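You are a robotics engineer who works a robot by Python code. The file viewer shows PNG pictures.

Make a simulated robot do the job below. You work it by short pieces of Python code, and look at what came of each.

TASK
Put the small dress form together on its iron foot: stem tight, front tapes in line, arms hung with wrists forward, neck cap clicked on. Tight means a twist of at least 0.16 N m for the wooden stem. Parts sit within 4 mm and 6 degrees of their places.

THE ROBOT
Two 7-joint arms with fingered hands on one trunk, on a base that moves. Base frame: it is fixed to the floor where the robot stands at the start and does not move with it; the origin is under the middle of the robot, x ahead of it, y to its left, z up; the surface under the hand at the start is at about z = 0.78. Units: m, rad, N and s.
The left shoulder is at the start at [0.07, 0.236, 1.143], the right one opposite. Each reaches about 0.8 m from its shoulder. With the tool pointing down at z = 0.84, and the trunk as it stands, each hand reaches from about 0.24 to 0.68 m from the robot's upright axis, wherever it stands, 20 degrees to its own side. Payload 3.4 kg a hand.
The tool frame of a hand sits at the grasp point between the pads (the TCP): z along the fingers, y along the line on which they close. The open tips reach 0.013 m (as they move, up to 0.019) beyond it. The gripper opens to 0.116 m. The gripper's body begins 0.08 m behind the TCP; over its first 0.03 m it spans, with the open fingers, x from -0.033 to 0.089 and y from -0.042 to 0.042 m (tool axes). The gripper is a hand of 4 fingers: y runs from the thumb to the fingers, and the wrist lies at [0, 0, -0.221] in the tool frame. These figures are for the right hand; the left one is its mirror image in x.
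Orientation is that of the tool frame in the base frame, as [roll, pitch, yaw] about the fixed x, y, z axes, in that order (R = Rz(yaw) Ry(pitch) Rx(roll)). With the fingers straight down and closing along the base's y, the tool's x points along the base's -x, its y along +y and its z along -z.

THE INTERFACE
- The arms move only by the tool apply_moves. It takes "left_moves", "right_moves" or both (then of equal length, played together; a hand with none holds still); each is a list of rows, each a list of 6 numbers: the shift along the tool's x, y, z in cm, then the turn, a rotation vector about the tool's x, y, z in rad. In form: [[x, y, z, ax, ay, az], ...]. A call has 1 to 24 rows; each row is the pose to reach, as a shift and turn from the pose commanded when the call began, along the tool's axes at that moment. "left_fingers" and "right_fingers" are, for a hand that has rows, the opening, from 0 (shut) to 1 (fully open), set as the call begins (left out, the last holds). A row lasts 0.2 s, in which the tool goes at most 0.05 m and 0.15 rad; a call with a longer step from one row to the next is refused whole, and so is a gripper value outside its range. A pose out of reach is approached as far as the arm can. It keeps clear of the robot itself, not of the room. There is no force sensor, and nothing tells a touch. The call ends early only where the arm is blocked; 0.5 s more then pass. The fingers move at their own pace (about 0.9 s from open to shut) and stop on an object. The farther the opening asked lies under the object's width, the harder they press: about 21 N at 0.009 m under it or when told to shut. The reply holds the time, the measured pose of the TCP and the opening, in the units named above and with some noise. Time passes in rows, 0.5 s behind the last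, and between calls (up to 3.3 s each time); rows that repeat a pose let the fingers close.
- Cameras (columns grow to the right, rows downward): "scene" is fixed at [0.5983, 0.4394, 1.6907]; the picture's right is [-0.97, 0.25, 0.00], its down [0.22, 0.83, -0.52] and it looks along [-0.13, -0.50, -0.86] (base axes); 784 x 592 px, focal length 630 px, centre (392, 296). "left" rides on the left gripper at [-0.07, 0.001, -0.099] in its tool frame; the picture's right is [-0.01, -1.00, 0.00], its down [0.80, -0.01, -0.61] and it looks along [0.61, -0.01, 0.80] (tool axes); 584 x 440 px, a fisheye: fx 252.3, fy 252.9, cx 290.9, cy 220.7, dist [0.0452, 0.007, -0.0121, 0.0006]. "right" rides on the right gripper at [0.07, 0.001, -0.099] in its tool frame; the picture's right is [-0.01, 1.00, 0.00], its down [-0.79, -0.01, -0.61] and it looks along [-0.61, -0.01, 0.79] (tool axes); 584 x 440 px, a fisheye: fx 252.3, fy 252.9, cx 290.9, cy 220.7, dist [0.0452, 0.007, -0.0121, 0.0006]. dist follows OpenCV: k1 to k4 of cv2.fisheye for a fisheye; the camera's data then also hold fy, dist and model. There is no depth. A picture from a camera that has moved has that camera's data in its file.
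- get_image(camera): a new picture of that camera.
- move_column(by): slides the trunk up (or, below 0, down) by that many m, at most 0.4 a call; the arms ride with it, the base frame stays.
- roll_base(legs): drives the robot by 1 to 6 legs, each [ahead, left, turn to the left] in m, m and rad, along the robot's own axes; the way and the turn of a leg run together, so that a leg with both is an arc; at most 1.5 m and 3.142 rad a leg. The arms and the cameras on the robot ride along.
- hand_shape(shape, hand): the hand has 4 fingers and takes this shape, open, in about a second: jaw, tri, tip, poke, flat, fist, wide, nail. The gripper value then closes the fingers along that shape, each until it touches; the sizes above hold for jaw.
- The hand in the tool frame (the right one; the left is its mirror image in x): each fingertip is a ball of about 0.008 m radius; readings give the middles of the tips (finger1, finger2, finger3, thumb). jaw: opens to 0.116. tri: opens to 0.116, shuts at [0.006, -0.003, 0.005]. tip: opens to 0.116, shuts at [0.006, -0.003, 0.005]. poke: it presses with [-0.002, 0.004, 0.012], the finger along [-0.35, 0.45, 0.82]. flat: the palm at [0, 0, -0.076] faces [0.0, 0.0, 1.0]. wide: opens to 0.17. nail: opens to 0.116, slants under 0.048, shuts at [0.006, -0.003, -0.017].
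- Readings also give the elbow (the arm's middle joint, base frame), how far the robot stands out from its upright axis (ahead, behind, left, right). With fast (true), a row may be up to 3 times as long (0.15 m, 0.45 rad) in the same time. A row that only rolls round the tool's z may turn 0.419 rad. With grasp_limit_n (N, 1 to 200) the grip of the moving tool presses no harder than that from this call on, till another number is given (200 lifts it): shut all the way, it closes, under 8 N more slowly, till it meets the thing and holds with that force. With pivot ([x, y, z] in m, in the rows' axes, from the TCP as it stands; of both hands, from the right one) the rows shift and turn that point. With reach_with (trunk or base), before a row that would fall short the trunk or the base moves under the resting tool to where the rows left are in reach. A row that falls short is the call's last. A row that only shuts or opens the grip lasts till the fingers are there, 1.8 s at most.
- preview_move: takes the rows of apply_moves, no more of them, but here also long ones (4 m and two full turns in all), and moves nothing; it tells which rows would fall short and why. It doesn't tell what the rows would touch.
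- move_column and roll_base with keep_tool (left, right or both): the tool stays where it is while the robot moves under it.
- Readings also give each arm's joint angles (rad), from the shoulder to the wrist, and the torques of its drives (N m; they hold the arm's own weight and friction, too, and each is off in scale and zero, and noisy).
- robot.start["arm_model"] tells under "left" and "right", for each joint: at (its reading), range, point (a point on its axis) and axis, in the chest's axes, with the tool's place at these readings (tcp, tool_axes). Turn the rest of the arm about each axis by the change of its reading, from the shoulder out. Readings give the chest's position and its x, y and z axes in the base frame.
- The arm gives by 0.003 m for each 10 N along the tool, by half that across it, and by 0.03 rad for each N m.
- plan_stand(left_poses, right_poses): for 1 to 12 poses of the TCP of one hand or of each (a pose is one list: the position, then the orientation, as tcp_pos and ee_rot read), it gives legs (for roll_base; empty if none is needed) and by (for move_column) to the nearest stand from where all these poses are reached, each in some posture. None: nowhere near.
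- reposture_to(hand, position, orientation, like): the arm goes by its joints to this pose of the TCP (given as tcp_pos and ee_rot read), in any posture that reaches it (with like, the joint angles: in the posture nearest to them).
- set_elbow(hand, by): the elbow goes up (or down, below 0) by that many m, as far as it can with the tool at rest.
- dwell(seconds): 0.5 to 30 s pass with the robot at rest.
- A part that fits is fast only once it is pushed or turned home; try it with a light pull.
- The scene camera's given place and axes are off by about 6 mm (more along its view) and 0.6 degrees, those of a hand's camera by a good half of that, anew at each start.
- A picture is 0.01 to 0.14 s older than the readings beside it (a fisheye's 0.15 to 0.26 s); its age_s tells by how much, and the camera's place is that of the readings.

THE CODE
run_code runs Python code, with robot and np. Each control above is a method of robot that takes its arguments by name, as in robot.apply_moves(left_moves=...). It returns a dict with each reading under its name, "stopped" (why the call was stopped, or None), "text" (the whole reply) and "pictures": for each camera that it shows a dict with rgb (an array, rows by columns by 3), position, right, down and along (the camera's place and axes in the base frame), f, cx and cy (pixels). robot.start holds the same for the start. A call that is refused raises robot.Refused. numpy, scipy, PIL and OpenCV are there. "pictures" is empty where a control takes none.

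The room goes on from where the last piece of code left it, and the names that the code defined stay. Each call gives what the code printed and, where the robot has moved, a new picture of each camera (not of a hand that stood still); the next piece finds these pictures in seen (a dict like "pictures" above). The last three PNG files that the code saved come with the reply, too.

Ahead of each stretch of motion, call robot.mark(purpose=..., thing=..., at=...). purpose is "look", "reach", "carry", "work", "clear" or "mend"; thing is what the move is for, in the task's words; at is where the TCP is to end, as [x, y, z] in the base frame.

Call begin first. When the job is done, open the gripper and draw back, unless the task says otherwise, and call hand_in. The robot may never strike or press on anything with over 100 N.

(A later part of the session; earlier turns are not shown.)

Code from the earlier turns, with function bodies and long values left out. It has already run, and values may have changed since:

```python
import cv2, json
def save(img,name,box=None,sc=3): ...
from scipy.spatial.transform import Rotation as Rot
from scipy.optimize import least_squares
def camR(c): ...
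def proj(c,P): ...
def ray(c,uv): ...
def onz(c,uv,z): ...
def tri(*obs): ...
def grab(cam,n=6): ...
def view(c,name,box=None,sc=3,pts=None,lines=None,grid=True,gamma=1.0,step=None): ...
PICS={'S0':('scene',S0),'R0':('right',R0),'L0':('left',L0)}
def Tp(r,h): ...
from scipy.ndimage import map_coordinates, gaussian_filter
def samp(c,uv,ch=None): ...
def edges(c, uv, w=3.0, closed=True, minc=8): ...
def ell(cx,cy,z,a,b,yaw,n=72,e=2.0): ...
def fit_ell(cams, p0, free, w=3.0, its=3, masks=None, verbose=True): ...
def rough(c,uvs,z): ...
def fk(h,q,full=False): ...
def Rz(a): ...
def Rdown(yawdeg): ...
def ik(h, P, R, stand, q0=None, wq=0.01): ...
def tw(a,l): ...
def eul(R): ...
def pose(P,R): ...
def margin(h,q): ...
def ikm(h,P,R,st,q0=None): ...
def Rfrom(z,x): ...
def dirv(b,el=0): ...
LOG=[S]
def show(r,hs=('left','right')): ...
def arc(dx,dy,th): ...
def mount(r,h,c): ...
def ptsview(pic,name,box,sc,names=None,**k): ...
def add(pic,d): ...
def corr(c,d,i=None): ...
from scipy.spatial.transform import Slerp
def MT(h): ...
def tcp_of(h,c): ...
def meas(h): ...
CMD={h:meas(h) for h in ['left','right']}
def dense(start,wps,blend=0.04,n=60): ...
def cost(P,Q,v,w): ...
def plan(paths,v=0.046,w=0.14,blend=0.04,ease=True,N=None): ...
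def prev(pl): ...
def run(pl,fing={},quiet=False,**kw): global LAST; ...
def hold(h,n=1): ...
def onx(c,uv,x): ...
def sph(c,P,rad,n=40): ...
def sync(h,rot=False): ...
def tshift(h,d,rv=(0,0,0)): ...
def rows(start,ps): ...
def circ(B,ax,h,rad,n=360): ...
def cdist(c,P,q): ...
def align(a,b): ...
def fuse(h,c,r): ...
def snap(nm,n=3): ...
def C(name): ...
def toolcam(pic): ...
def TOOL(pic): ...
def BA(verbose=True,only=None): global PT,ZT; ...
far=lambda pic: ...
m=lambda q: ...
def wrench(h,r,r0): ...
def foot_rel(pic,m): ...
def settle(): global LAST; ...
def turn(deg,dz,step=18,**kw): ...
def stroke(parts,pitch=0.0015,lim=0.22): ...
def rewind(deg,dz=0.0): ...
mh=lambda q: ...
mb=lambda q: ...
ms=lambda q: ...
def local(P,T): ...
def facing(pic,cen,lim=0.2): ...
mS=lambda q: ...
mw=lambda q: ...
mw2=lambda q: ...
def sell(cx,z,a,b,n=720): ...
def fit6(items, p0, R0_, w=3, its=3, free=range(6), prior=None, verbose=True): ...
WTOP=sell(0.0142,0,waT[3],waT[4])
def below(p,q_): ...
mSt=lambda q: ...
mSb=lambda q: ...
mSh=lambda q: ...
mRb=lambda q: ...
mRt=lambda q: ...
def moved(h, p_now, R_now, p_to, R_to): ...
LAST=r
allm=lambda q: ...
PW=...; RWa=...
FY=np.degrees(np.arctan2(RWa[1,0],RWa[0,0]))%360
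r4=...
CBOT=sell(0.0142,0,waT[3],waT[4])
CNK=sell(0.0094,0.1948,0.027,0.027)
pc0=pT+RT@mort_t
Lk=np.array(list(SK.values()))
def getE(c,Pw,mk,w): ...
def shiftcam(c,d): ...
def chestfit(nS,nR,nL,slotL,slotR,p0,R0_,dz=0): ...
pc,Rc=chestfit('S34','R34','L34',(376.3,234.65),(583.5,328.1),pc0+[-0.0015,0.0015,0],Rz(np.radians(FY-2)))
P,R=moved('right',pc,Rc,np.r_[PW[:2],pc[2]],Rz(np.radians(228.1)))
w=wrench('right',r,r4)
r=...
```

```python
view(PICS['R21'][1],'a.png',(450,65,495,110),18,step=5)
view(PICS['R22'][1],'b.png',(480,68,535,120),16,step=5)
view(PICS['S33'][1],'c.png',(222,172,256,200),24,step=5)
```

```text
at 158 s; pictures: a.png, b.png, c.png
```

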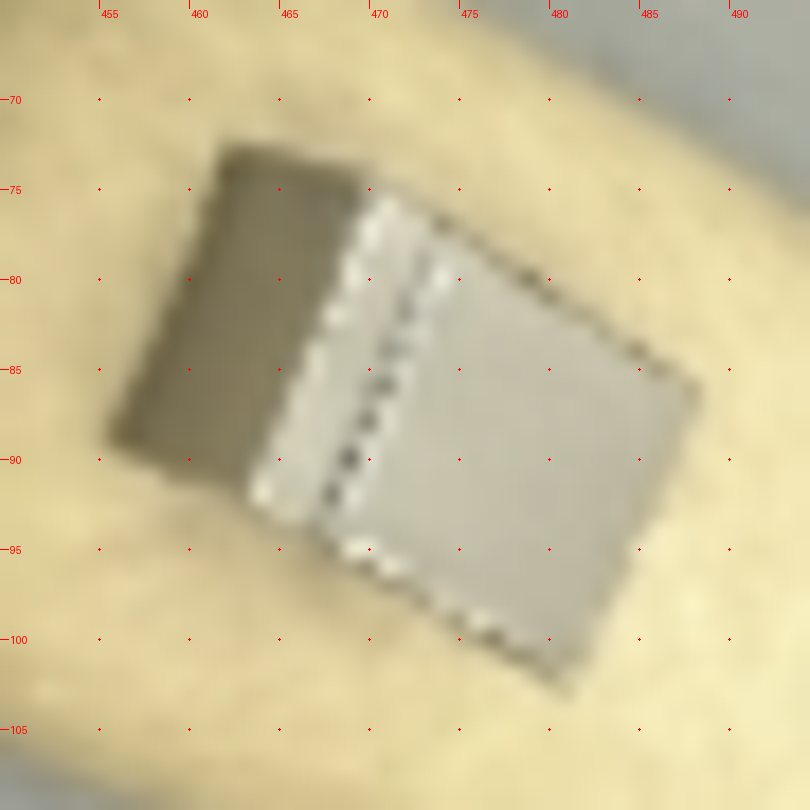

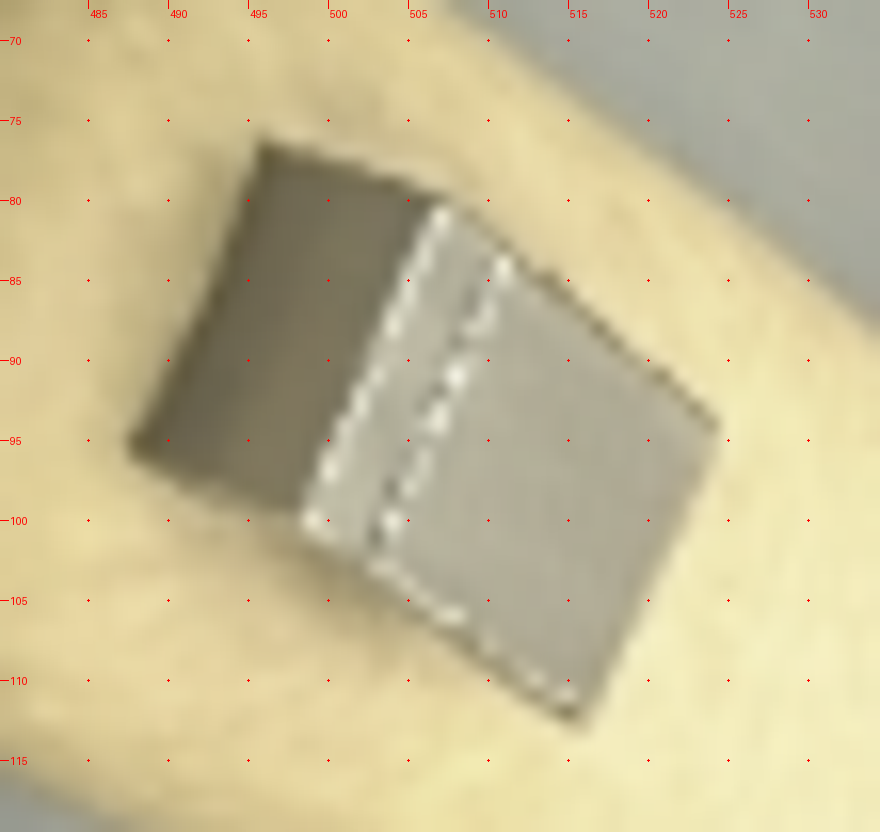

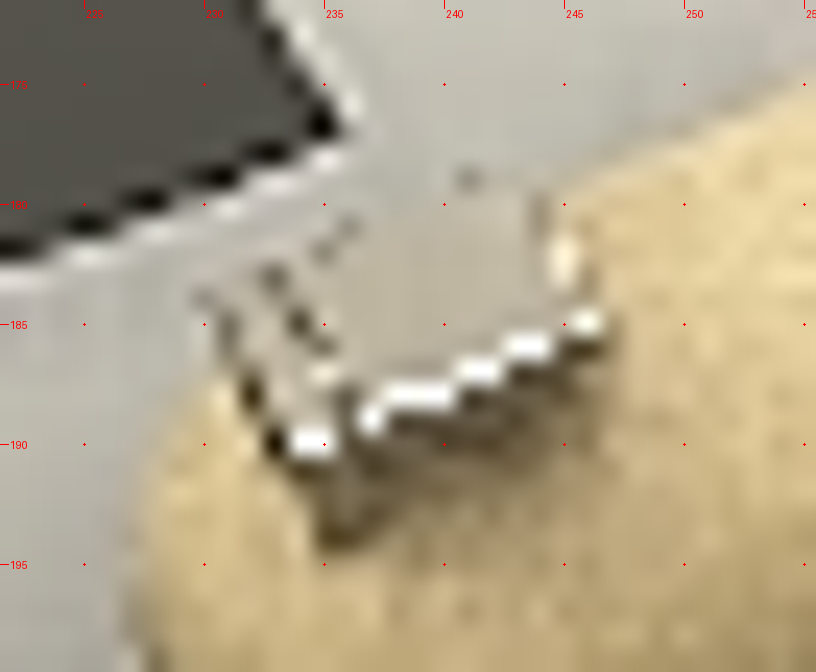

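```python
add('R0',{'Atb':(358.2,14.5),'Atf':(375,12.6),'Apf':(378.7,35.8),'Apb':(362,37.4)})
add('R8',{'Atf':(44,91.7),'Atb':(35.5,107.7),'Apb':(51.8,129),'Apf':(60.2,114.3)})
add('S2',{'Atb':(432.7,231.2),'Atf':(437.7,239.8),'Apf':(425.6,245.9),'Apb':(420,237)})
add('R21',{'Btb':(469.8,74.2),'Btf':(463,92.7),'Bpf':(481,103.2),'Bpb':(488.6,86)})
add('R22',{'Btb':(507.3,79.5),'Btf':(498.2,100.3),'Bpf':(516,113),'Bpb':(524.7,94)})
add('S33',{'Btf':(233.3,190.8),'Bpf':(246.7,185.5),'Bpb':(243,178.2),'Btb':(230,183.3)})
BA(only=[a+b for a in 'AB' for b in ['tb','tf','pf','pb']]+['peg'])
def silh(pic,box,seed,excl=None):
    a=PICS[pic][1]['rgb']; a=gaussian_filter(a,(0.6,0.6,0)); y=(a[...,0]-a[...,2])/(a.sum(2)/3+10)
    sub=y[box[1]:box[3],box[0]:box[2]]; sv=y[seed[1],seed[0]]; bg=np.median(np.r_[sub[0],sub[-1],sub[:,0],sub[:,-1]])
    up=cv2.resize(sub.astype(np.float32),None,fx=4,fy=4,interpolation=cv2.INTER_LINEAR); mk=(up>(sv+bg)/2).astype(np.uint8)
    n,lab=cv2.connectedComponents(mk); mk=(lab==lab[(seed[1]-box[1])*4,(seed[0]-box[0])*4]).astype(np.uint8)
    cs=max(cv2.findContours(mk,cv2.RETR_EXTERNAL,cv2.CHAIN_APPROX_NONE)[0],key=len)[::10,0]; q=(cs+0.5)/4-0.5+box[:2]
    ok=(q[:,0]>box[0]+1)&(q[:,0]<box[2]-2)&(q[:,1]>box[1]+1)&(q[:,1]<box[3]-2)
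    if excl is not None: ok&=~excl(q)
    return q[ok]
near=lambda p,r:(lambda q:np.linalg.norm(q-np.array(p),axis=1)<r)
SA={'R0':silh('R0',(325,0,399,200),(362,80)),'S2':silh('S2',(295,225,450,345),(380,268),lambda q:near((429,239),13)(q)|near((306,334),11)(q)|(q[:,0]>438)),'R8':silh('R8',(45,60,135,195),(100,140),near((50,110),26)),'R26':silh('R26',(405,95,536,155),(490,115),near((417,132),13))}
SB={'R0':silh('R0',(155,75,240,250),(178,120),lambda q:near((213,242),13)(q)|near((165,178),16)(q)),'S2':silh('S2',(220,152,385,220),(290,175),lambda q:near((238,185),12)(q)|(q[:,0]>373)),'R21':silh('R21',(425,50,560,180),(515,110)),'R2':silh('R2',(445,160,535,215),(480,185))}
def tube_res(c,q,N,rad):
    D=np.array([ray(c,u)[1] for u in q]); o=c['position']; s=np.linspace(0,1,40)[:,None]
    Cn=np.vstack([N[i]+s*(N[i+1]-N[i]) for i in range(len(N)-1)]); Rr=np.concatenate([rad[i]+s[:,0]*(rad[i+1]-rad[i]) for i in range(len(N)-1)])
    V=Cn-o; t=D@V.T; dist=np.sqrt(np.maximum((V**2).sum(1)[None]-t**2,1e-12))-Rr[None]; i=dist.argmin(1)
    return dist[np.arange(len(q)),i]/t[np.arange(len(q)),i]*c['f']
ARM={}
for nm,SS,N0 in [('A',SA,[[0.385,-0.143,0.802],[0.52,-0.13,0.798],[0.63,-0.06,0.793]]),('B',SB,[[0.675,-0.343,0.802],[0.555,-0.39,0.798],[0.42,-0.35,0.793]])]:
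    N0=np.array(N0); Ls=np.linalg.norm(np.diff(N0,axis=0),axis=1)
    def f(x):
        N=x[:9].reshape(3,3); return np.concatenate([tube_res(C(p),q,N,x[9:]) for p,q in SS.items()]+[[(np.linalg.norm(N[2]-N[1])-0.135)*300]])
    s_=least_squares(f,np.r_[N0.ravel(),0.023,0.019,0.014],loss='cauchy',f_scale=0.5,x_scale=0.001); N=s_.x[:9].reshape(3,3)
    ARM[nm]=(N,s_.x[9:]); print(nm,N,s_.x[9:],np.median(np.abs(s_.fun)),np.linalg.norm(np.diff(N,axis=0),axis=1))
    K=np.array([PT[nm+b] for b in ['tb','tf','pf','pb']]); u=(K[0]+K[1]-K[2]-K[3])/2; fv=(K[1]+K[2]-K[0]-K[3])/2
    print(' hook len',np.linalg.norm(u),'wid',np.linalg.norm(fv),'u',u/np.linalg.norm(u),'f',fv/np.linalg.norm(fv),'upper arm dir',(N[0]-N[1])/np.linalg.norm(N[0]-N[1]))
view(PICS['R0'][1],'a.png',(150,0,420,260),4,pts=list(SA['R0'])+list(SB['R0']),lines=[sph(C('R0'),n,rd) for k in ARM for n,rd in zip(*ARM[k])]+[proj(C('R0'),ARM[k][0]) for k in ARM],grid=False)
view(PICS['S2'][1],'b.png',(215,140,460,350),4.5,pts=list(SA['S2'])+list(SB['S2']),lines=[sph(C('S2'),n,rd) for k in ARM for n,rd in zip(*ARM[k])],grid=False)
```

```text
scene [-0.0019  0.0006  0.0025 -0.0078  0.0001  0.0125] [-0.      0.017  -0.0585  0.    ]
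left [-0.001   0.0007 -0.0015 -0.0017  0.0009 -0.0008] [ 0.0003  0.0562 -0.1763  0.0008]
right [ 0.0031 -0.0006 -0.0029 -0.0027  0.0027  0.0026] [-0.0001  0.065  -0.1693  0.0001]
ZT 0.7787007390931466 0.0013386094795166154 sd right [0.0006 0.0007 0.0011 0.0018 0.0018 0.0012] sd left [0.0007 0.0008 0.0012 0.002  0.002  0.0015]
peg [0.4477 0.1578 0.8832] [0.0006 0.0007 0.0012]
Atb [ 0.3754 -0.1515  0.8357] [0.0006 0.0007 0.0012]
Atf [ 0.371  -0.1339  0.8351] [0.0006 0.0007 0.0012]
Apf [ 0.3946 -0.1283  0.8346] [0.0006 0.0006 0.0012]
Apb [ 0.3989 -0.1462  0.8346] [0.0006 0.0006 0.0012]
Btb [ 0.6883 -0.347   0.8347] [0.0008 0.0008 0.0013]
Btf [ 0.6843 -0.3292  0.8351] [0.0008 0.0007 0.0013]
Bpf [ 0.6601 -0.3352  0.8343] [0.0008 0.0007 0.0012]
Bpb [ 0.6642 -0.3528  0.8344] [0.0008 0.0008 0.0012]
PD {'R0': [0.0, 0.3, -0.8], 'L0': [0.8, -0.5, -0.1], 'R1': [1.3, -0.4, -0.5], 'L1': [-0.4, -0.0, -1.2], 'L2': [-0.3, -0.1, 0.2], 'R5': [0.7, 0.3, 0.1], 'L5': [0.2, 0.1, 0.2], 'R8': [-0.6, -0.1, 0.3], 'R2': [-0.1, -0.6, 0.4], 'R21': [0.6, -0.3, -0.4], 'L21': [-0.3, 0.4, 0.6], 'L26': [-0.2, 0.1, 0.0], 'R3': [-0.3, 1.5, -0.1], 'R26': [-0.3, -0.1, 0.5], 'R22': [-0.6, -0.3, 0.3]}
big res []
A [[ 0.3857 -0.1397  0.8021]
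 [ 0.5107 -0.1182  0.7942]
 [ 0.6211 -0.0407  0.7909]] [0.0274 0.0224 0.0152] 0.3596643448979366 [0.127 0.135]
 hook len 0.02423623151634758 wid 0.01829956292664118 u [-0.9738 -0.225   0.033 ] f [-0.2378  0.9712 -0.0179] upper arm dir [-0.9836 -0.1692  0.0622]
B [[ 0.6744 -0.3413  0.7991]
 [ 0.5533 -0.3791  0.7965]
 [ 0.4192 -0.3596  0.7929]] [0.0275 0.0227 0.0153] 0.31817940434150926 [0.1269 0.1356]
 hook len 0.024864205345306003 wid 0.01812400000157802 u [0.9711 0.2377 0.0212] f [-0.2209  0.9752  0.0085] upper arm dir [0.9544 0.2977 0.0205]
at 158 s; pictures: a.png, b.png
```

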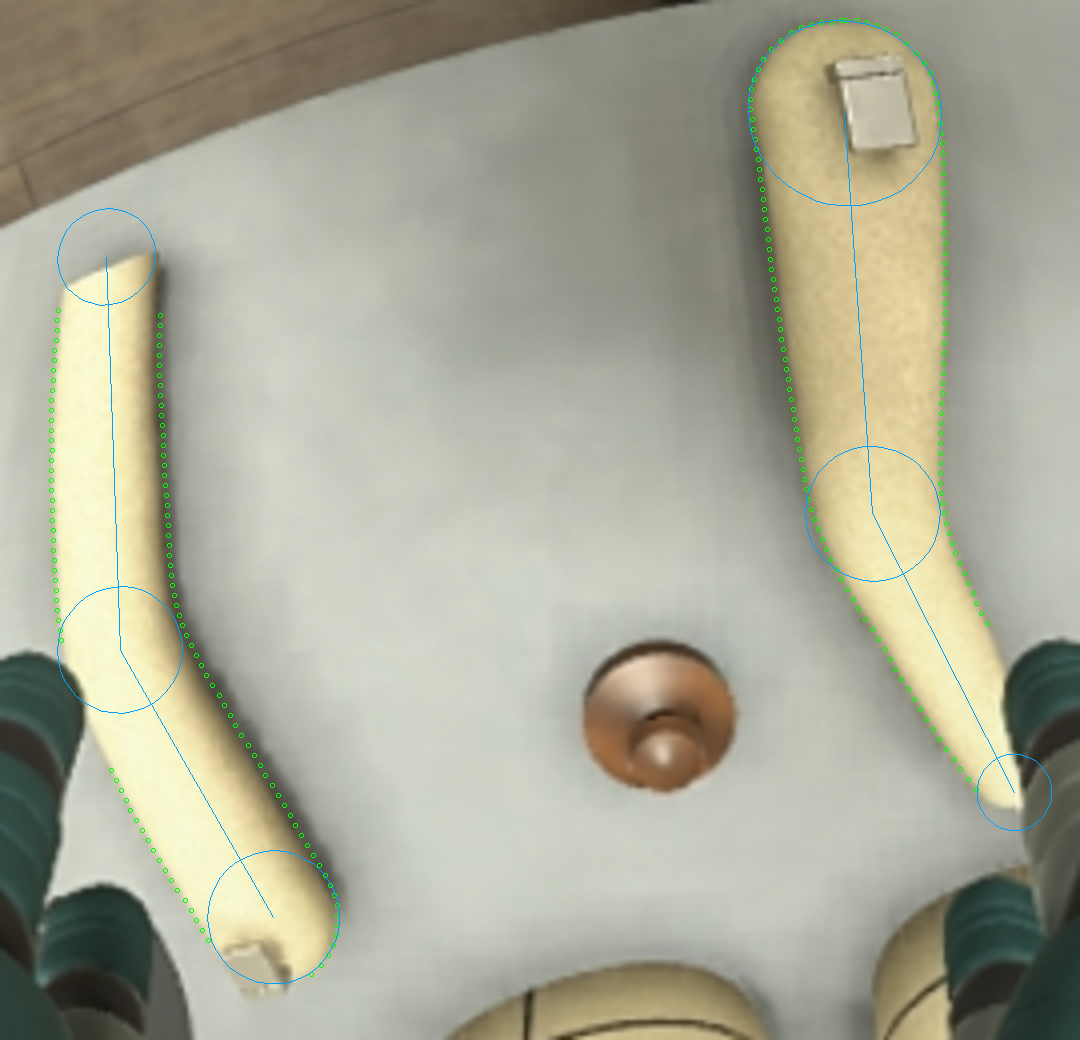

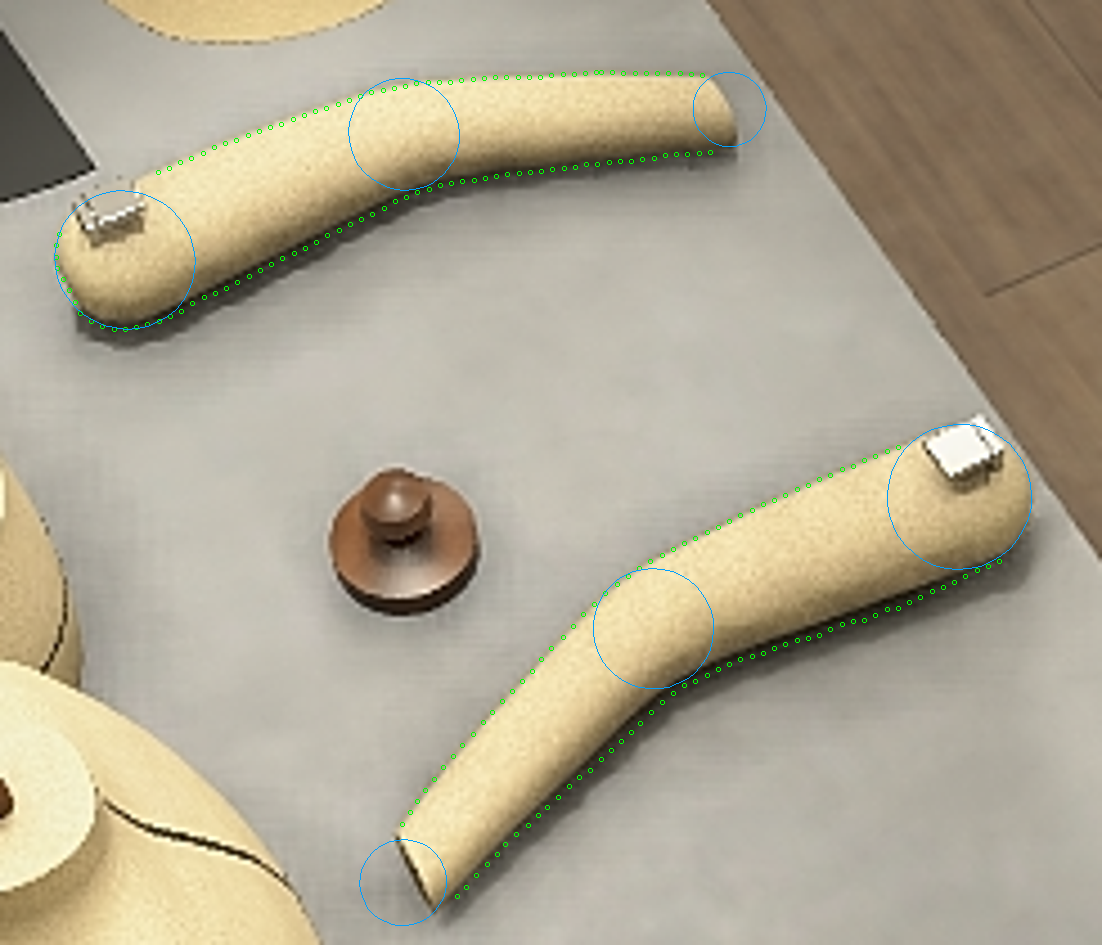

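```python
O=np.array([0.4478,0.158,0]); FY=228.2; UP=np.array([0,0,1.])
def armframe(nm):
    K=np.array([PT[nm+b] for b in ['tb','tf','pf','pb']]); u=(K[0]+K[1]-K[2]-K[3]); fv=(K[1]+K[2]-K[0]-K[3])
    sg=1 if nm=='A' else -1
    b=np.angle(np.exp(1j*np.arctan2(u[1],u[0]))+np.exp(1j*(np.arctan2(fv[1],fv[0])+sg*np.pi/2)))
    u=np.array([np.cos(b),np.sin(b),0.025]); u/=np.linalg.norm(u); f=np.array([np.cos(b-sg*np.pi/2),np.sin(b-sg*np.pi/2),0])
    return (K[0]+K[1])/2,np.c_[f,np.cross(u,f),u]       # axes: front, form's left, up
AF={k:armframe(k) for k in 'AB'}
for k in 'AB': print(k,AF[k][0],(ARM[k][0]-AF[k][0])@AF[k][1])
SG={'A':1,'B':-1}   # side of the form
def axis_pt(k,u): return np.array([-0.0075*(-u-0.0125)/0.127,SG[k]*0.031,u])
def hung(k,dz=0): return O+dirv(FY+90)*SG[k]*(0.1053-0.00175)+[0,0,1.169+0.0045+dz],Rz(np.radians(FY))
def pick_T(k,camtop):   # tool pose in the arm's frame
    h='left' if k=='A' else 'right'; z=np.array([0,SG[k],0.]); up=np.array([0.04,0,1]); x=up*(1 if camtop else -1)*(1 if h=='right' else -1)
    return axis_pt(k,-0.123)-z*0.005,Rfrom(z,x)
def take_T(k,camtop,phi):
    h='right' if k=='A' else 'left'; p=np.radians(phi); z=np.array([-np.sin(p),-SG[k]*np.cos(p),0]); up=np.array([0.059,0,1]); z=z-up*(z@up)/(up@up); x=up*(1 if camtop else -1)*(1 if h=='right' else -1)
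    return axis_pt(k,-0.052)-z*0.005,Rfrom(z,x)
def mul(A,B): return A[0]+A[1]@B[0],A[1]@B[1]
def inv(A): return -A[1].T@A[0],A[1].T
def formdist(p):
    d=Rz(-np.radians(FY))@(p-O); z=np.clip(p[2],0.78,1.25); w=0.115 if z<1.2 else 0.03
    return np.linalg.norm([d[0],max(abs(d[1])-max(w-0.06,0),0),p[2]-z])-min(0.068,w)
def track(h,q,poses,st,lab=''):
    cur=None; B=Rz(st[2]); c0=np.array([st[0],st[1],st[3]])
    for nm,T in poses:
        p,R=fk(h,q); start=(c0+B@(p+[0.004,0,0]),B@R); P,Q=dense(start,[T],0,8); worst=(0,0);mg=9;fd=9
        for pp,RR in zip(P[1:],Q.as_matrix()[1:]):
            q,e1,e2=ik(h,pp,RR,st,q); worst=max(worst,(round(e2,2),round(e1,3))); mg=min(mg,margin(h,q).min())
            J=fk(h,q,True)[2]; W=c0+J@B.T; fd=min(fd,min(formdist(W[3]+t*(W[5]-W[3])) for t in np.linspace(0,1,6))-0.055)
        print(f'  {lab}{h[0]} {nm:8s}',q.round(2),'err',worst,'marg',round(mg,2),'form',round(fd,3),'elb',W[3].round(2),'rot',round(np.degrees(Rot.from_matrix(start[1].T@T[1]).magnitude())))
    return q
st=(0.14,-0.34,np.radians(25),1.33)
HA=(np.array([0.47,-0.22,1.19]),Rz(np.radians(212)))
qL=np.array(LAST['left_joint angles']); qR=np.array(LAST['right_joint angles'])
for ct in (False,True):
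    print('picker camtop',ct); Tk=mul(AF['A'],pick_T('A',ct))
    track('left',qL,[('via',(np.array([0.3,-0.03,1.05]),Slerp([0,1],Rot.from_matrix([Rdown(71),Tk[1]]))(0.5).as_matrix())),('above',(Tk[0]+[0,0,0.08],Tk[1])),('pick',Tk),('lift',(Tk[0]+[0,-0.02,0.12],Tk[1])),('hand',mul(HA,pick_T('A',ct)))],st)
for ct in (False,True):
    print('taker camtop',ct); Tt=mul(HA,take_T('A',ct,25)); Tg=mul(hung('A',0.025),take_T('A',ct,25))
    track('right',qR,[('pre',(Tt[0]-Tt[1][:,2]*0.12,Tt[1])),('take',Tt),('hang',Tg)],st)
```

```text
A [ 0.3732 -0.1427  0.8354] [[ 0.      0.033  -0.0138]
 [-0.008   0.0377 -0.1404]
 [ 0.0419  0.0379 -0.2658]]
B [ 0.6863 -0.3381  0.8349] [[-0.0004 -0.0354 -0.0132]
 [-0.0094 -0.0349 -0.1397]
 [ 0.0403 -0.0353 -0.2659]]
picker camtop False
  l via      [ 1.15  1.27 -1.42  2.51 -1.77  1.56 -0.05] err (np.float64(0.06), np.float64(0.003)) marg 0.0 form 0.118 elb [0.08 0.17 1.29] rot 30
  l above    [ 1.    0.39 -1.58  1.54 -2.07  1.36 -0.6 ] err (0, 0) marg 0.09 form 0.058 elb [0.27 0.07 1.19] rot 30
  l pick     [ 0.88  0.29 -1.62  1.27 -2.14  1.19 -0.69] err (0, 0) marg 0.67 form 0.061 elb [0.27 0.04 1.16] rot 0
  l lift     [ 1.06  0.38 -1.55  1.63 -2.03  1.45 -0.53] err (0, 0) marg 0.56 form 0.06 elb [0.28 0.07 1.2 ] rot 0
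  l hand     [ 0.14  0.64 -0.82  1.92 -0.97  0.59 -0.11] err (0, 0) marg 0.59 form 0.009 elb [0.09 0.06 1.1 ] rot 131
picker camtop True
  l via      [ 1.14  1.26 -1.4   2.51 -1.77  1.57  1.53] err (np.float64(0.06), np.float64(0.003)) marg 0.0 form 0.119 elb [0.09 0.17 1.29] rot 60
  l above    [ 0.99  0.39 -1.56  1.54 -2.08  1.37  2.53] err (0, 0) marg 0.09 form 0.059 elb [0.27 0.07 1.19] rot 60
  l pick     [ 0.88  0.29 -1.61  1.27 -2.15  1.2   2.44] err (0, 0) marg 0.48 form 0.062 elb [0.27 0.03 1.16] rot 0
  l lift     [ 1.05  0.38 -1.54  1.63 -2.04  1.45  2.61] err (0, 0) marg 0.39 form 0.059 elb [0.28 0.07 1.2 ] rot 0
  l hand     [ 0.17  0.66 -0.85  1.92 -0.93  0.57  3.  ] err (0, 0) marg 0.0 form 0.009 elb [0.09 0.06 1.11] rot 131
taker camtop False
  r pre      [ 1.01  1.72 -1.84  2.21  0.27  0.89 -1.03] err (0, 0) marg 0.03 form 0.249 elb [ 0.4  -0.78  1.33] rot 96
  r take     [ 1.03  1.36 -1.78  2.27  0.57  0.52 -1.28] err (0, 0) marg 0.24 form 0.47 elb [ 0.47 -0.73  1.28] rot 0
  r hang     [ 1.28  0.07 -1.78  0.89  0.35  0.76 -0.61] err (0, 0) marg 0.32 form 0.176 elb [ 0.53 -0.41  1.25] rot 16
taker camtop True
  r pre      [ 1.99 -0.4  -2.57  2.51 -2.34  2.01  1.47] err (np.float64(1.37), np.float64(0.074)) marg 0.0 form 0.244 elb [ 0.46 -0.32  1.41] rot 156
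  r take     [ 2.06 -0.4  -2.57  2.51 -2.86  2.01  1.29] err (np.float64(0.88), np.float64(0.045)) marg 0.0 form 0.396 elb [ 0.46 -0.32  1.43] rot 78
  r hang     [ 1.36  0.04 -1.94  0.89 -2.56 -0.79 -0.7 ] err (np.float64(0.72), np.float64(0.012)) marg 0.0 form 0.176 elb [ 0.54 -0.4   1.26] rot 67
at 158 s; pictures: none, as the robot has not moved
```

```python
import inspect
snap('S36',3); snap('L36',2); snap('R36',1)
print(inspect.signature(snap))
view(C('S36'),'a.png',box=(0,0,784,592),sc=1.6,grid=False)
view(C('L36'),'b.png',box=(0,0,584,440),sc=1.6,grid=False)
for k in 'AB':
    print(k, 'pick',pick_T(k,False), 'take',take_T(k,False,25), 'hung',hung(k), sep='\n')
    print([ (u,axis_pt(k,u).round(4)) for u in (-0.012,-0.052,-0.123,-0.14,-0.26)])
print(robot.start['arm_model']['left'])
import dis
```

```text
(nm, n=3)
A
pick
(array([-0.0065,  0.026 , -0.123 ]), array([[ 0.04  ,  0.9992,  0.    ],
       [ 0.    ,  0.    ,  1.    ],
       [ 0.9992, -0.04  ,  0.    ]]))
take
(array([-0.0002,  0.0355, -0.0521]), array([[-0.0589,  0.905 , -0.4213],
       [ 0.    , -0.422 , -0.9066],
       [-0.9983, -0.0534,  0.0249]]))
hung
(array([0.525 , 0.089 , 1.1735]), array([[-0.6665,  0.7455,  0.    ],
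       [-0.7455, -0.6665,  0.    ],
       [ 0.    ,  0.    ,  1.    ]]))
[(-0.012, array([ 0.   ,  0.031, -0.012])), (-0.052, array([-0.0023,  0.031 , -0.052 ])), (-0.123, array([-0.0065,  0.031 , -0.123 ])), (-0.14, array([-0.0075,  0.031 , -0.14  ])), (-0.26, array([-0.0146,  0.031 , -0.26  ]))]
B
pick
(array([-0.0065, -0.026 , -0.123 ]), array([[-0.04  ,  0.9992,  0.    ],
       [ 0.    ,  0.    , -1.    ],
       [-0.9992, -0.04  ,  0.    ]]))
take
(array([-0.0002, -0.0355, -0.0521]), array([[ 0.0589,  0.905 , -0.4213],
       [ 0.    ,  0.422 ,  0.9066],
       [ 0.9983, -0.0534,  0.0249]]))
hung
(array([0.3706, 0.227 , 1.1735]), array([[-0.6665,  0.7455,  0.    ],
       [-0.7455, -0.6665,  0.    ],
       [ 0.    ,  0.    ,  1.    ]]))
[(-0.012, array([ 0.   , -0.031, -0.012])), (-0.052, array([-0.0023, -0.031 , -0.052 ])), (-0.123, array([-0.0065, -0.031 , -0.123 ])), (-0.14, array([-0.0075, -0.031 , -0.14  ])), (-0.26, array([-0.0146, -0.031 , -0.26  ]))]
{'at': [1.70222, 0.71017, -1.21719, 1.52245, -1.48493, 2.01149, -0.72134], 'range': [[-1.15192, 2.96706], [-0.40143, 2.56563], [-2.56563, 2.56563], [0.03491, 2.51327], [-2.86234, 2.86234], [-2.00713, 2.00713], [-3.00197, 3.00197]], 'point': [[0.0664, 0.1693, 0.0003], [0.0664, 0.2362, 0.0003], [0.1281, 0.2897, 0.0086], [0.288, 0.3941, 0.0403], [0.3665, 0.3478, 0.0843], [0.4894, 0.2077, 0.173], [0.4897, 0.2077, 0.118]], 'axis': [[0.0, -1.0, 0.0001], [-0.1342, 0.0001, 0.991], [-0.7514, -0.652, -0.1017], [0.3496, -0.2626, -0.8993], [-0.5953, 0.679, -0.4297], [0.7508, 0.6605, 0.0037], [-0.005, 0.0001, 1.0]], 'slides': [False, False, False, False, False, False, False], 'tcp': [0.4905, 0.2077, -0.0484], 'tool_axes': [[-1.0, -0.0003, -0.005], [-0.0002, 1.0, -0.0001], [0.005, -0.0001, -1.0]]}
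at 158 s; pictures: a.png, b.png
```

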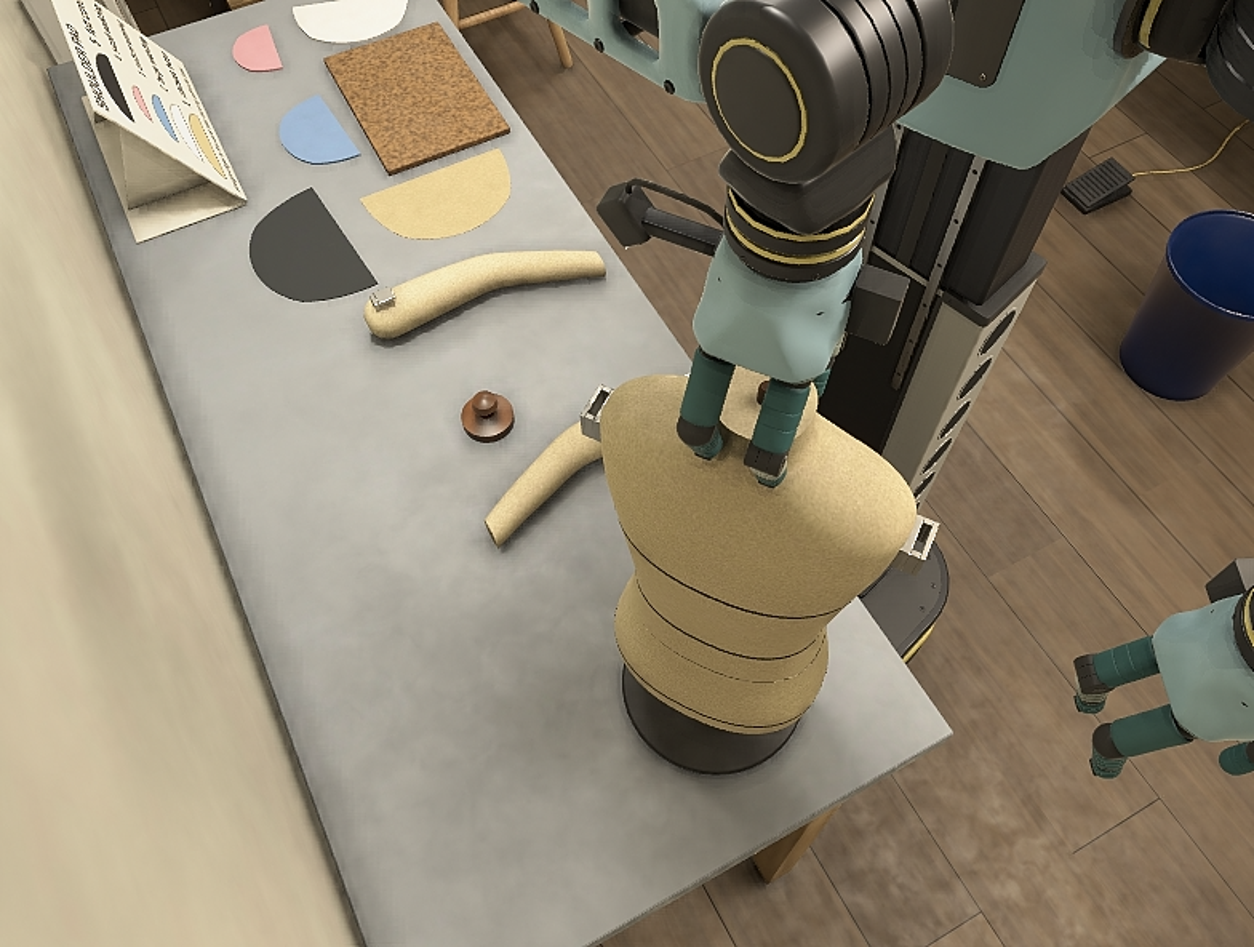

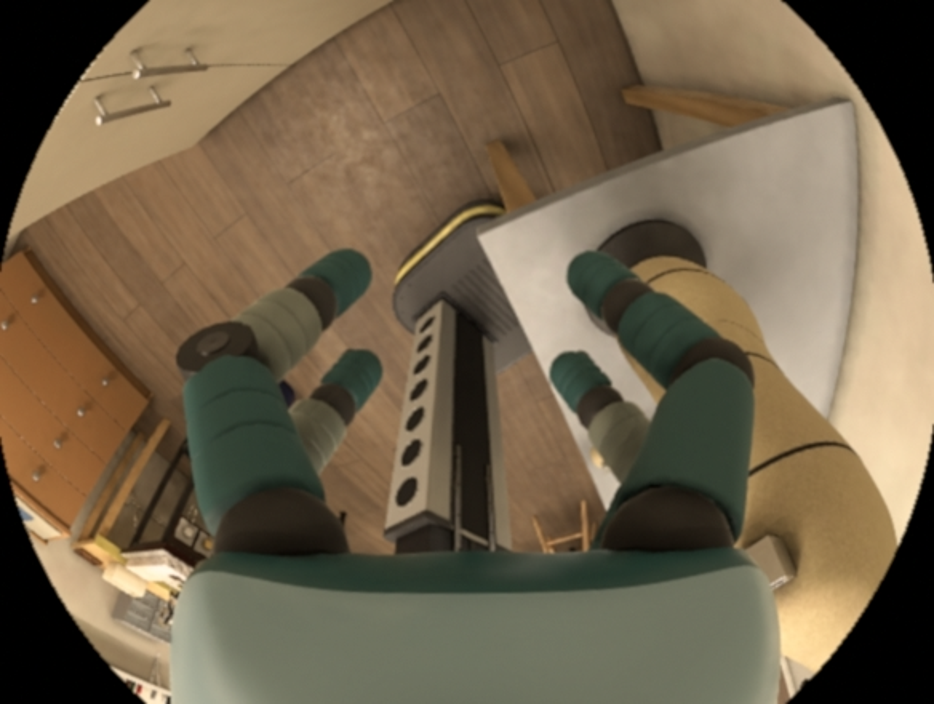

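```python
P,R=CMD['right']
pl=plan({'right':[(P+[0,0,0.07],R),(P+[0.05,-0.25,0.07],R)]})
r=prev(pl); print(r.keys()); print(r['text'])
print(type(pl), {k:len(v) for k,v in pl.items()}, pl['right'][0])
q=LAST['right_joint angles']
o=fk('right',q,True); print(len(o)); print(o)
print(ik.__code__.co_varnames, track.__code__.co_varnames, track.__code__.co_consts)
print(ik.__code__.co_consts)
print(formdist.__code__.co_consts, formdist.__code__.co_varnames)
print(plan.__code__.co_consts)
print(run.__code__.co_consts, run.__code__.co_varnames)
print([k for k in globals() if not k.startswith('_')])
```

```text
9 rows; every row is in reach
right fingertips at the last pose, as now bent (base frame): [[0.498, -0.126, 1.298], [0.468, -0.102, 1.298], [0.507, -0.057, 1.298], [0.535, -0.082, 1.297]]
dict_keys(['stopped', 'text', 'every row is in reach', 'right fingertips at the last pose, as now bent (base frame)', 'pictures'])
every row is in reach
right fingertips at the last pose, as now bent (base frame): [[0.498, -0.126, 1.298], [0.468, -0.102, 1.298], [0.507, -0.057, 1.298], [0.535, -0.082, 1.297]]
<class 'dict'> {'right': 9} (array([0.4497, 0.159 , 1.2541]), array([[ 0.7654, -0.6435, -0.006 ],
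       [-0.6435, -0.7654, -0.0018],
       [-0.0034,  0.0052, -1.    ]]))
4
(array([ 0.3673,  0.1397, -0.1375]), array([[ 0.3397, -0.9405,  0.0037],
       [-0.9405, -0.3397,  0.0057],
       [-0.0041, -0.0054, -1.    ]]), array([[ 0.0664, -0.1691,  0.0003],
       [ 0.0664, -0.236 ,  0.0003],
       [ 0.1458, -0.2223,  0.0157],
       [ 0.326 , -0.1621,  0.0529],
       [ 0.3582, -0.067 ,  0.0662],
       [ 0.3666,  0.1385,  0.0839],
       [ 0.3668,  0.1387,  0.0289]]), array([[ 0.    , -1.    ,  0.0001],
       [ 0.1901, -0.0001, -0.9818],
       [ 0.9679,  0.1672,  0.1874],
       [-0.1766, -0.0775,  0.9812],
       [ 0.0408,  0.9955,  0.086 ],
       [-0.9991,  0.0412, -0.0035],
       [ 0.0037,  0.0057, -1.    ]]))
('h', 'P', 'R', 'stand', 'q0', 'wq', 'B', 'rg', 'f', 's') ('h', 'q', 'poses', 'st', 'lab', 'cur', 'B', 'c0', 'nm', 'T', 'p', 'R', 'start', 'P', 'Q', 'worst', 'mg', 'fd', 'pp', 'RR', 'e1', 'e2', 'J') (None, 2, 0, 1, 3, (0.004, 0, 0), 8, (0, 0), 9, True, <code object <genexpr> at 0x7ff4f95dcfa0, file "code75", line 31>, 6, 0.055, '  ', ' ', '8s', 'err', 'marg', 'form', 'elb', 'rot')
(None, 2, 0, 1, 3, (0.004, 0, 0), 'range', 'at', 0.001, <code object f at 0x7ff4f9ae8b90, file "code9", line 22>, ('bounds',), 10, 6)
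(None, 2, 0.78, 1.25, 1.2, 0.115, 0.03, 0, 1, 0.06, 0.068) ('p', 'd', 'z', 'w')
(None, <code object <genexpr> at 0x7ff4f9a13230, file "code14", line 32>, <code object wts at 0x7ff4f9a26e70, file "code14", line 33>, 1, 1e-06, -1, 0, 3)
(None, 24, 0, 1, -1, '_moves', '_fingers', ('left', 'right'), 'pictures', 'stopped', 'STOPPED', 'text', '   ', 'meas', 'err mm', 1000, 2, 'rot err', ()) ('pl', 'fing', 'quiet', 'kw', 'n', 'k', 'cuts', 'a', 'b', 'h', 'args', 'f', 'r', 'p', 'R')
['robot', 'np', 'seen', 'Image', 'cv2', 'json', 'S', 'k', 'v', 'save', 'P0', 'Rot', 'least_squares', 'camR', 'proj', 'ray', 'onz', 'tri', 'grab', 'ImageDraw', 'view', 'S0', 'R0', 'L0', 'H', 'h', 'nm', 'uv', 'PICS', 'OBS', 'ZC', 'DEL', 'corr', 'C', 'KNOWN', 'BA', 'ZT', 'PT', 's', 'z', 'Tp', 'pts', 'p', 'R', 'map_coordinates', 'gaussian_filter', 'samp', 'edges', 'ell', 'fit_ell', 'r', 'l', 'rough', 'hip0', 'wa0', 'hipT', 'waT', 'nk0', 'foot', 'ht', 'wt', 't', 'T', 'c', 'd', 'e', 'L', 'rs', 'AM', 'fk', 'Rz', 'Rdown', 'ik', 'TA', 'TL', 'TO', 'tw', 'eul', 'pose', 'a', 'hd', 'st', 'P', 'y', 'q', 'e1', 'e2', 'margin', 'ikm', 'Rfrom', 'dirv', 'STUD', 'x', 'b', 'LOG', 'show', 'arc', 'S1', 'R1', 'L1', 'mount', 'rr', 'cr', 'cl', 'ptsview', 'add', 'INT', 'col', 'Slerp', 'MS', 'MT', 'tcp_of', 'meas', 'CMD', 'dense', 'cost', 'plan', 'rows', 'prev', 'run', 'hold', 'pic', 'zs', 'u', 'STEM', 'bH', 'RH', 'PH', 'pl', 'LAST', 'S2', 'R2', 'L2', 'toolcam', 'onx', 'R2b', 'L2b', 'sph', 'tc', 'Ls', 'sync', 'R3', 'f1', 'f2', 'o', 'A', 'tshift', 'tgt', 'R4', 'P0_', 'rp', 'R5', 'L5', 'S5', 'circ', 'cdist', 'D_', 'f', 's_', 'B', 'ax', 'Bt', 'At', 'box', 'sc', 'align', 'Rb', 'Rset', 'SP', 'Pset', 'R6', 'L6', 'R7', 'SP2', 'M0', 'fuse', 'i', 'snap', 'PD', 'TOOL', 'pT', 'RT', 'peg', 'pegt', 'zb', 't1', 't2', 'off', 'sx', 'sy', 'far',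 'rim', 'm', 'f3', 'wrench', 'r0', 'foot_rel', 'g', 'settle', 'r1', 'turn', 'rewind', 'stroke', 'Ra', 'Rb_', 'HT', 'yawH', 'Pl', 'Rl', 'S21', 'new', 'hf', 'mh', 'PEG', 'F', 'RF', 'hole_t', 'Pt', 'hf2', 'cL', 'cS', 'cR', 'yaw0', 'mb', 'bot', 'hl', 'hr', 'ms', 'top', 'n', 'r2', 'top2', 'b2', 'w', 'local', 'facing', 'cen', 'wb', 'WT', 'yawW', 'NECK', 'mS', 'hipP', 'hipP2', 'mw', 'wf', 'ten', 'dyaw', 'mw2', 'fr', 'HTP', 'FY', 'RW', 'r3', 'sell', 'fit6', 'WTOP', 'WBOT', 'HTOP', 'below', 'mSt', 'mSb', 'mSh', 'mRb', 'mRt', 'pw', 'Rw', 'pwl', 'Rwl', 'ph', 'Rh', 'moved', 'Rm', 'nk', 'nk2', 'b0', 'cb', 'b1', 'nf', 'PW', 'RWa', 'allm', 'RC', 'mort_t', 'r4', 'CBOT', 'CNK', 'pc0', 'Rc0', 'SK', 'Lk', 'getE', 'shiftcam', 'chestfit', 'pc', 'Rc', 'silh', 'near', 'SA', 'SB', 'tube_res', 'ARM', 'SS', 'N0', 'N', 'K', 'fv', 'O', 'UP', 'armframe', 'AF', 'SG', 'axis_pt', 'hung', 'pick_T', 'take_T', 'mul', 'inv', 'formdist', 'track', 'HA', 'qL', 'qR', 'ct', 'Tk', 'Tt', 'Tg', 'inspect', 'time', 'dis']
at 158 s; pictures: scene
```

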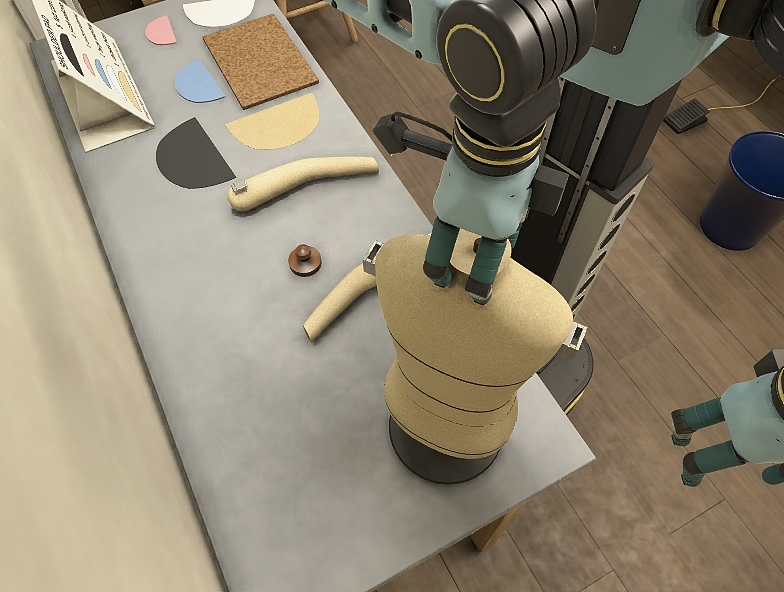

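```python
np.set_printoptions(linewidth=200,suppress=True,precision=4)
def swivel(h,q):
    P,R,J,Ax=fk(h,q,True)
    sh,el,wr=J[1],J[3],J[5]
    a=(wr-sh)/np.linalg.norm(wr-sh); e=el-sh; e=e-a*(a@e)
    dn=np.array([0,0,-1.]); dn=dn-a*(a@dn); dn/=np.linalg.norm(dn)
    return np.degrees(np.arctan2(np.cross(dn,e)@a,dn@e)), wr, el
print(len(LOG))
last={}
for r in LOG:
    for h in ('left','right'):
        if h+'_joint angles' not in r: continue
        q=np.array(r[h+'_joint angles'])
        if h in last and np.abs(q-last[h]).max()<0.25: continue
        sw,wr,el=swivel(h,q)
        msg=''
        if h in last:
            # min-norm prediction
            P0_,R0_=fk(h,last[h]); P1_,R1_=fk(h,q); qq=last[h].copy()
            sl=Slerp([0,1],Rot.from_matrix([R0_,R1_]))
            for s in np.linspace(0,1,15)[1:]:
                Pt=P0_+(P1_-P0_)*s; Rt=sl(s).as_matrix()
                for it in range(3):
                    Pp,Rr,J,Ax=fk(h,qq,True)
                    Jm=np.vstack([np.cross(Ax,Pp-J).T,Ax.T])
                    e=np.r_[Pt-Pp,Rot.from_matrix(Rt@Rr.T).as_rotvec()]
                    qq=qq+np.linalg.pinv(Jm)@e
            msg='minnorm sw %.0f'%swivel(h,qq)[0]
        print(r['t'],h[0],q.round(2),'sw %.0f'%sw,'wr',wr.round(2),'cz %.3f'%r['chest position'][2],msg)
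        last[h]=q
```

```text
95
0.0 l [ 1.7   0.71 -1.22  1.52 -1.48  2.01 -0.72] sw 76 wr [0.49 0.21 0.17] cz 1.143 
0.0 r [ 1.34  0.77 -0.98  1.69 -1.7   2.01  2.41] sw -67 wr [ 0.48 -0.22  0.09] cz 1.143 
7.7 l [ 0.76  1.47 -1.6   2.05 -0.85  0.35 -1.56] sw 112 wr [ 0.29  0.36 -0.24] cz 1.221 minnorm sw 111
7.7 r [ 1.08  1.43 -1.28  1.55 -1.63  1.38  0.43] sw -95 wr [ 0.43 -0.5  -0.08] cz 1.221 minnorm sw -92
18.1 r [ 1.28 -0.17 -1.62  1.33 -1.86  1.5  -2.81] sw -80 wr [ 0.36  0.14 -0.11] cz 1.222 minnorm sw -60
25.1 r [ 1.29  0.35 -1.68  1.94 -1.9   1.48 -2.31] sw -83 wr [ 0.33 -0.   -0.11] cz 1.223 minnorm sw -80
35.1 r [ 1.23 -0.22 -1.74  1.2  -1.85  1.37 -2.89] sw -83 wr [ 0.37  0.14 -0.16] cz 1.222 minnorm sw -82
43.2 r [ 0.87 -0.22 -1.4   1.16 -2.33  1.56  0.6 ] sw -52 wr [ 0.37  0.14 -0.18] cz 1.224 minnorm sw -93
44.6 r [ 0.83 -0.24 -1.34  1.15 -2.39  1.6   1.79] sw -47 wr [ 0.36  0.14 -0.18] cz 1.222 minnorm sw -37
46.1 r [ 0.81 -0.25 -1.31  1.15 -2.42  1.61  2.73] sw -45 wr [ 0.37  0.14 -0.18] cz 1.223 minnorm sw -35
50.8 r [ 1.26 -0.25 -1.87  1.16 -1.77  1.25 -2.81] sw -90 wr [ 0.36  0.14 -0.18] cz 1.225 minnorm sw -38
54.1 r [ 1.17 -0.23 -1.76  1.14 -1.89  1.34 -0.92] sw -81 wr [ 0.37  0.14 -0.18] cz 1.224 minnorm sw -82
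55.9 r [ 1.02 -0.21 -1.57  1.15 -2.12  1.46  0.95] sw -66 wr [ 0.37  0.14 -0.18] cz 1.224 minnorm sw -68
57.7 r [ 0.82 -0.23 -1.34  1.16 -2.4   1.59  2.75] sw -47 wr [ 0.37  0.14 -0.19] cz 1.224 minnorm sw -46
62.3 r [ 1.25 -0.24 -1.86  1.15 -1.78  1.26 -2.82] sw -89 wr [ 0.37  0.14 -0.19] cz 1.226 minnorm sw -40
65.6 r [ 1.19 -0.23 -1.78  1.15 -1.87  1.32 -1.44] sw -83 wr [ 0.37  0.14 -0.18] cz 1.224 minnorm sw -83
67.1 r [ 1.1  -0.22 -1.67  1.16 -2.    1.39  0.02] sw -74 wr [ 0.36  0.14 -0.19] cz 1.225 minnorm sw -74
68.7 r [ 0.98 -0.22 -1.52  1.15 -2.17  1.49  1.44] sw -62 wr [ 0.37  0.14 -0.18] cz 1.223 minnorm sw -62
70.1 r [ 0.84 -0.23 -1.36  1.15 -2.37  1.58  2.76] sw -48 wr [ 0.37  0.14 -0.18] cz 1.223 minnorm sw -47
74.8 r [ 1.26 -0.26 -1.87  1.15 -1.76  1.25 -2.82] sw -91 wr [ 0.37  0.14 -0.18] cz 1.225 minnorm sw -42
77.9 r [ 1.21 -0.23 -1.81  1.16 -1.83  1.3  -1.78] sw -85 wr [ 0.37  0.14 -0.18] cz 1.224 minnorm sw -87
79.1 r [ 1.17 -0.23 -1.76  1.16 -1.9   1.34 -0.74] sw -81 wr [ 0.36  0.14 -0.18] cz 1.224 minnorm sw -80
80.3 r [ 1.1  -0.22 -1.68  1.14 -1.98  1.39  0.1 ] sw -74 wr [ 0.37  0.14 -0.18] cz 1.223 minnorm sw -76
81.6 r [ 1.04 -0.21 -1.61  1.16 -2.07  1.43  0.95] sw -69 wr [ 0.37  0.14 -0.18] cz 1.222 minnorm sw -68
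82.7 r [ 0.94 -0.22 -1.49  1.15 -2.22  1.51  1.87] sw -59 wr [ 0.36  0.14 -0.18] cz 1.224 minnorm sw -60
83.9 r [ 0.85 -0.23 -1.37  1.15 -2.36  1.57  2.76] sw -49 wr [ 0.37  0.14 -0.19] cz 1.224 minnorm sw -48
88.6 r [ 1.27 -0.26 -1.88  1.15 -1.75  1.25 -2.82] sw -91 wr [ 0.37  0.14 -0.18] cz 1.223 minnorm sw -43
93.0 r [ 1.23 -0.24 -1.83  1.16 -1.82  1.29 -1.95] sw -87 wr [ 0.36  0.14 -0.18] cz 1.222 minnorm sw -88
94.0 r [ 1.2  -0.23 -1.79  1.16 -1.86  1.31 -1.25] sw -84 wr [ 0.36  0.14 -0.18] cz 1.222 minnorm sw -84
95.1 r [ 1.15 -0.22 -1.74  1.17 -1.93  1.35 -0.57] sw -79 wr [ 0.36  0.14 -0.18] cz 1.222 minnorm sw -80
100.5 l [ 0.68  1.57 -1.6   1.94 -0.47  0.47 -2.02] sw 123 wr [ 0.26  0.43 -0.25] cz 1.222 minnorm sw 123
105.4 r [ 1.18  1.12 -1.26  1.64 -1.74  1.53  0.54] sw -84 wr [ 0.48 -0.35 -0.06] cz 1.224 minnorm sw -88
114.4 r [ 1.62 -0.21 -1.44  1.3  -1.56  1.7   1.16] sw -87 wr [0.38 0.15 0.06] cz 1.223 minnorm sw -76
125.2 l [ 1.29  0.06 -1.23  0.74 -2.    1.57  0.68] sw 67 wr [ 0.59  0.07 -0.07] cz 1.225 minnorm sw 78
125.2 r [ 1.53  0.5  -1.45  1.15 -1.64  1.64  0.9 ] sw -84 wr [ 0.58 -0.18  0.02] cz 1.225 minnorm sw -85
136.2 l [ 1.65  0.87 -1.34  2.14 -1.37  1.78 -1.5 ] sw 86 wr [0.37 0.15 0.09] cz 1.224 minnorm sw 75
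152.5 l [ 1.4   1.87 -1.57  2.3  -1.65  1.41 -0.33] sw 96 wr [ 0.3   0.4  -0.04] cz 1.373 minnorm sw 95
152.5 r [ 1.8  -0.19 -1.46  1.31 -1.37  1.7   1.21] sw -96 wr [0.36 0.14 0.11] cz 1.373 minnorm sw -87
at 158 s; pictures: none, as the robot has not moved
```

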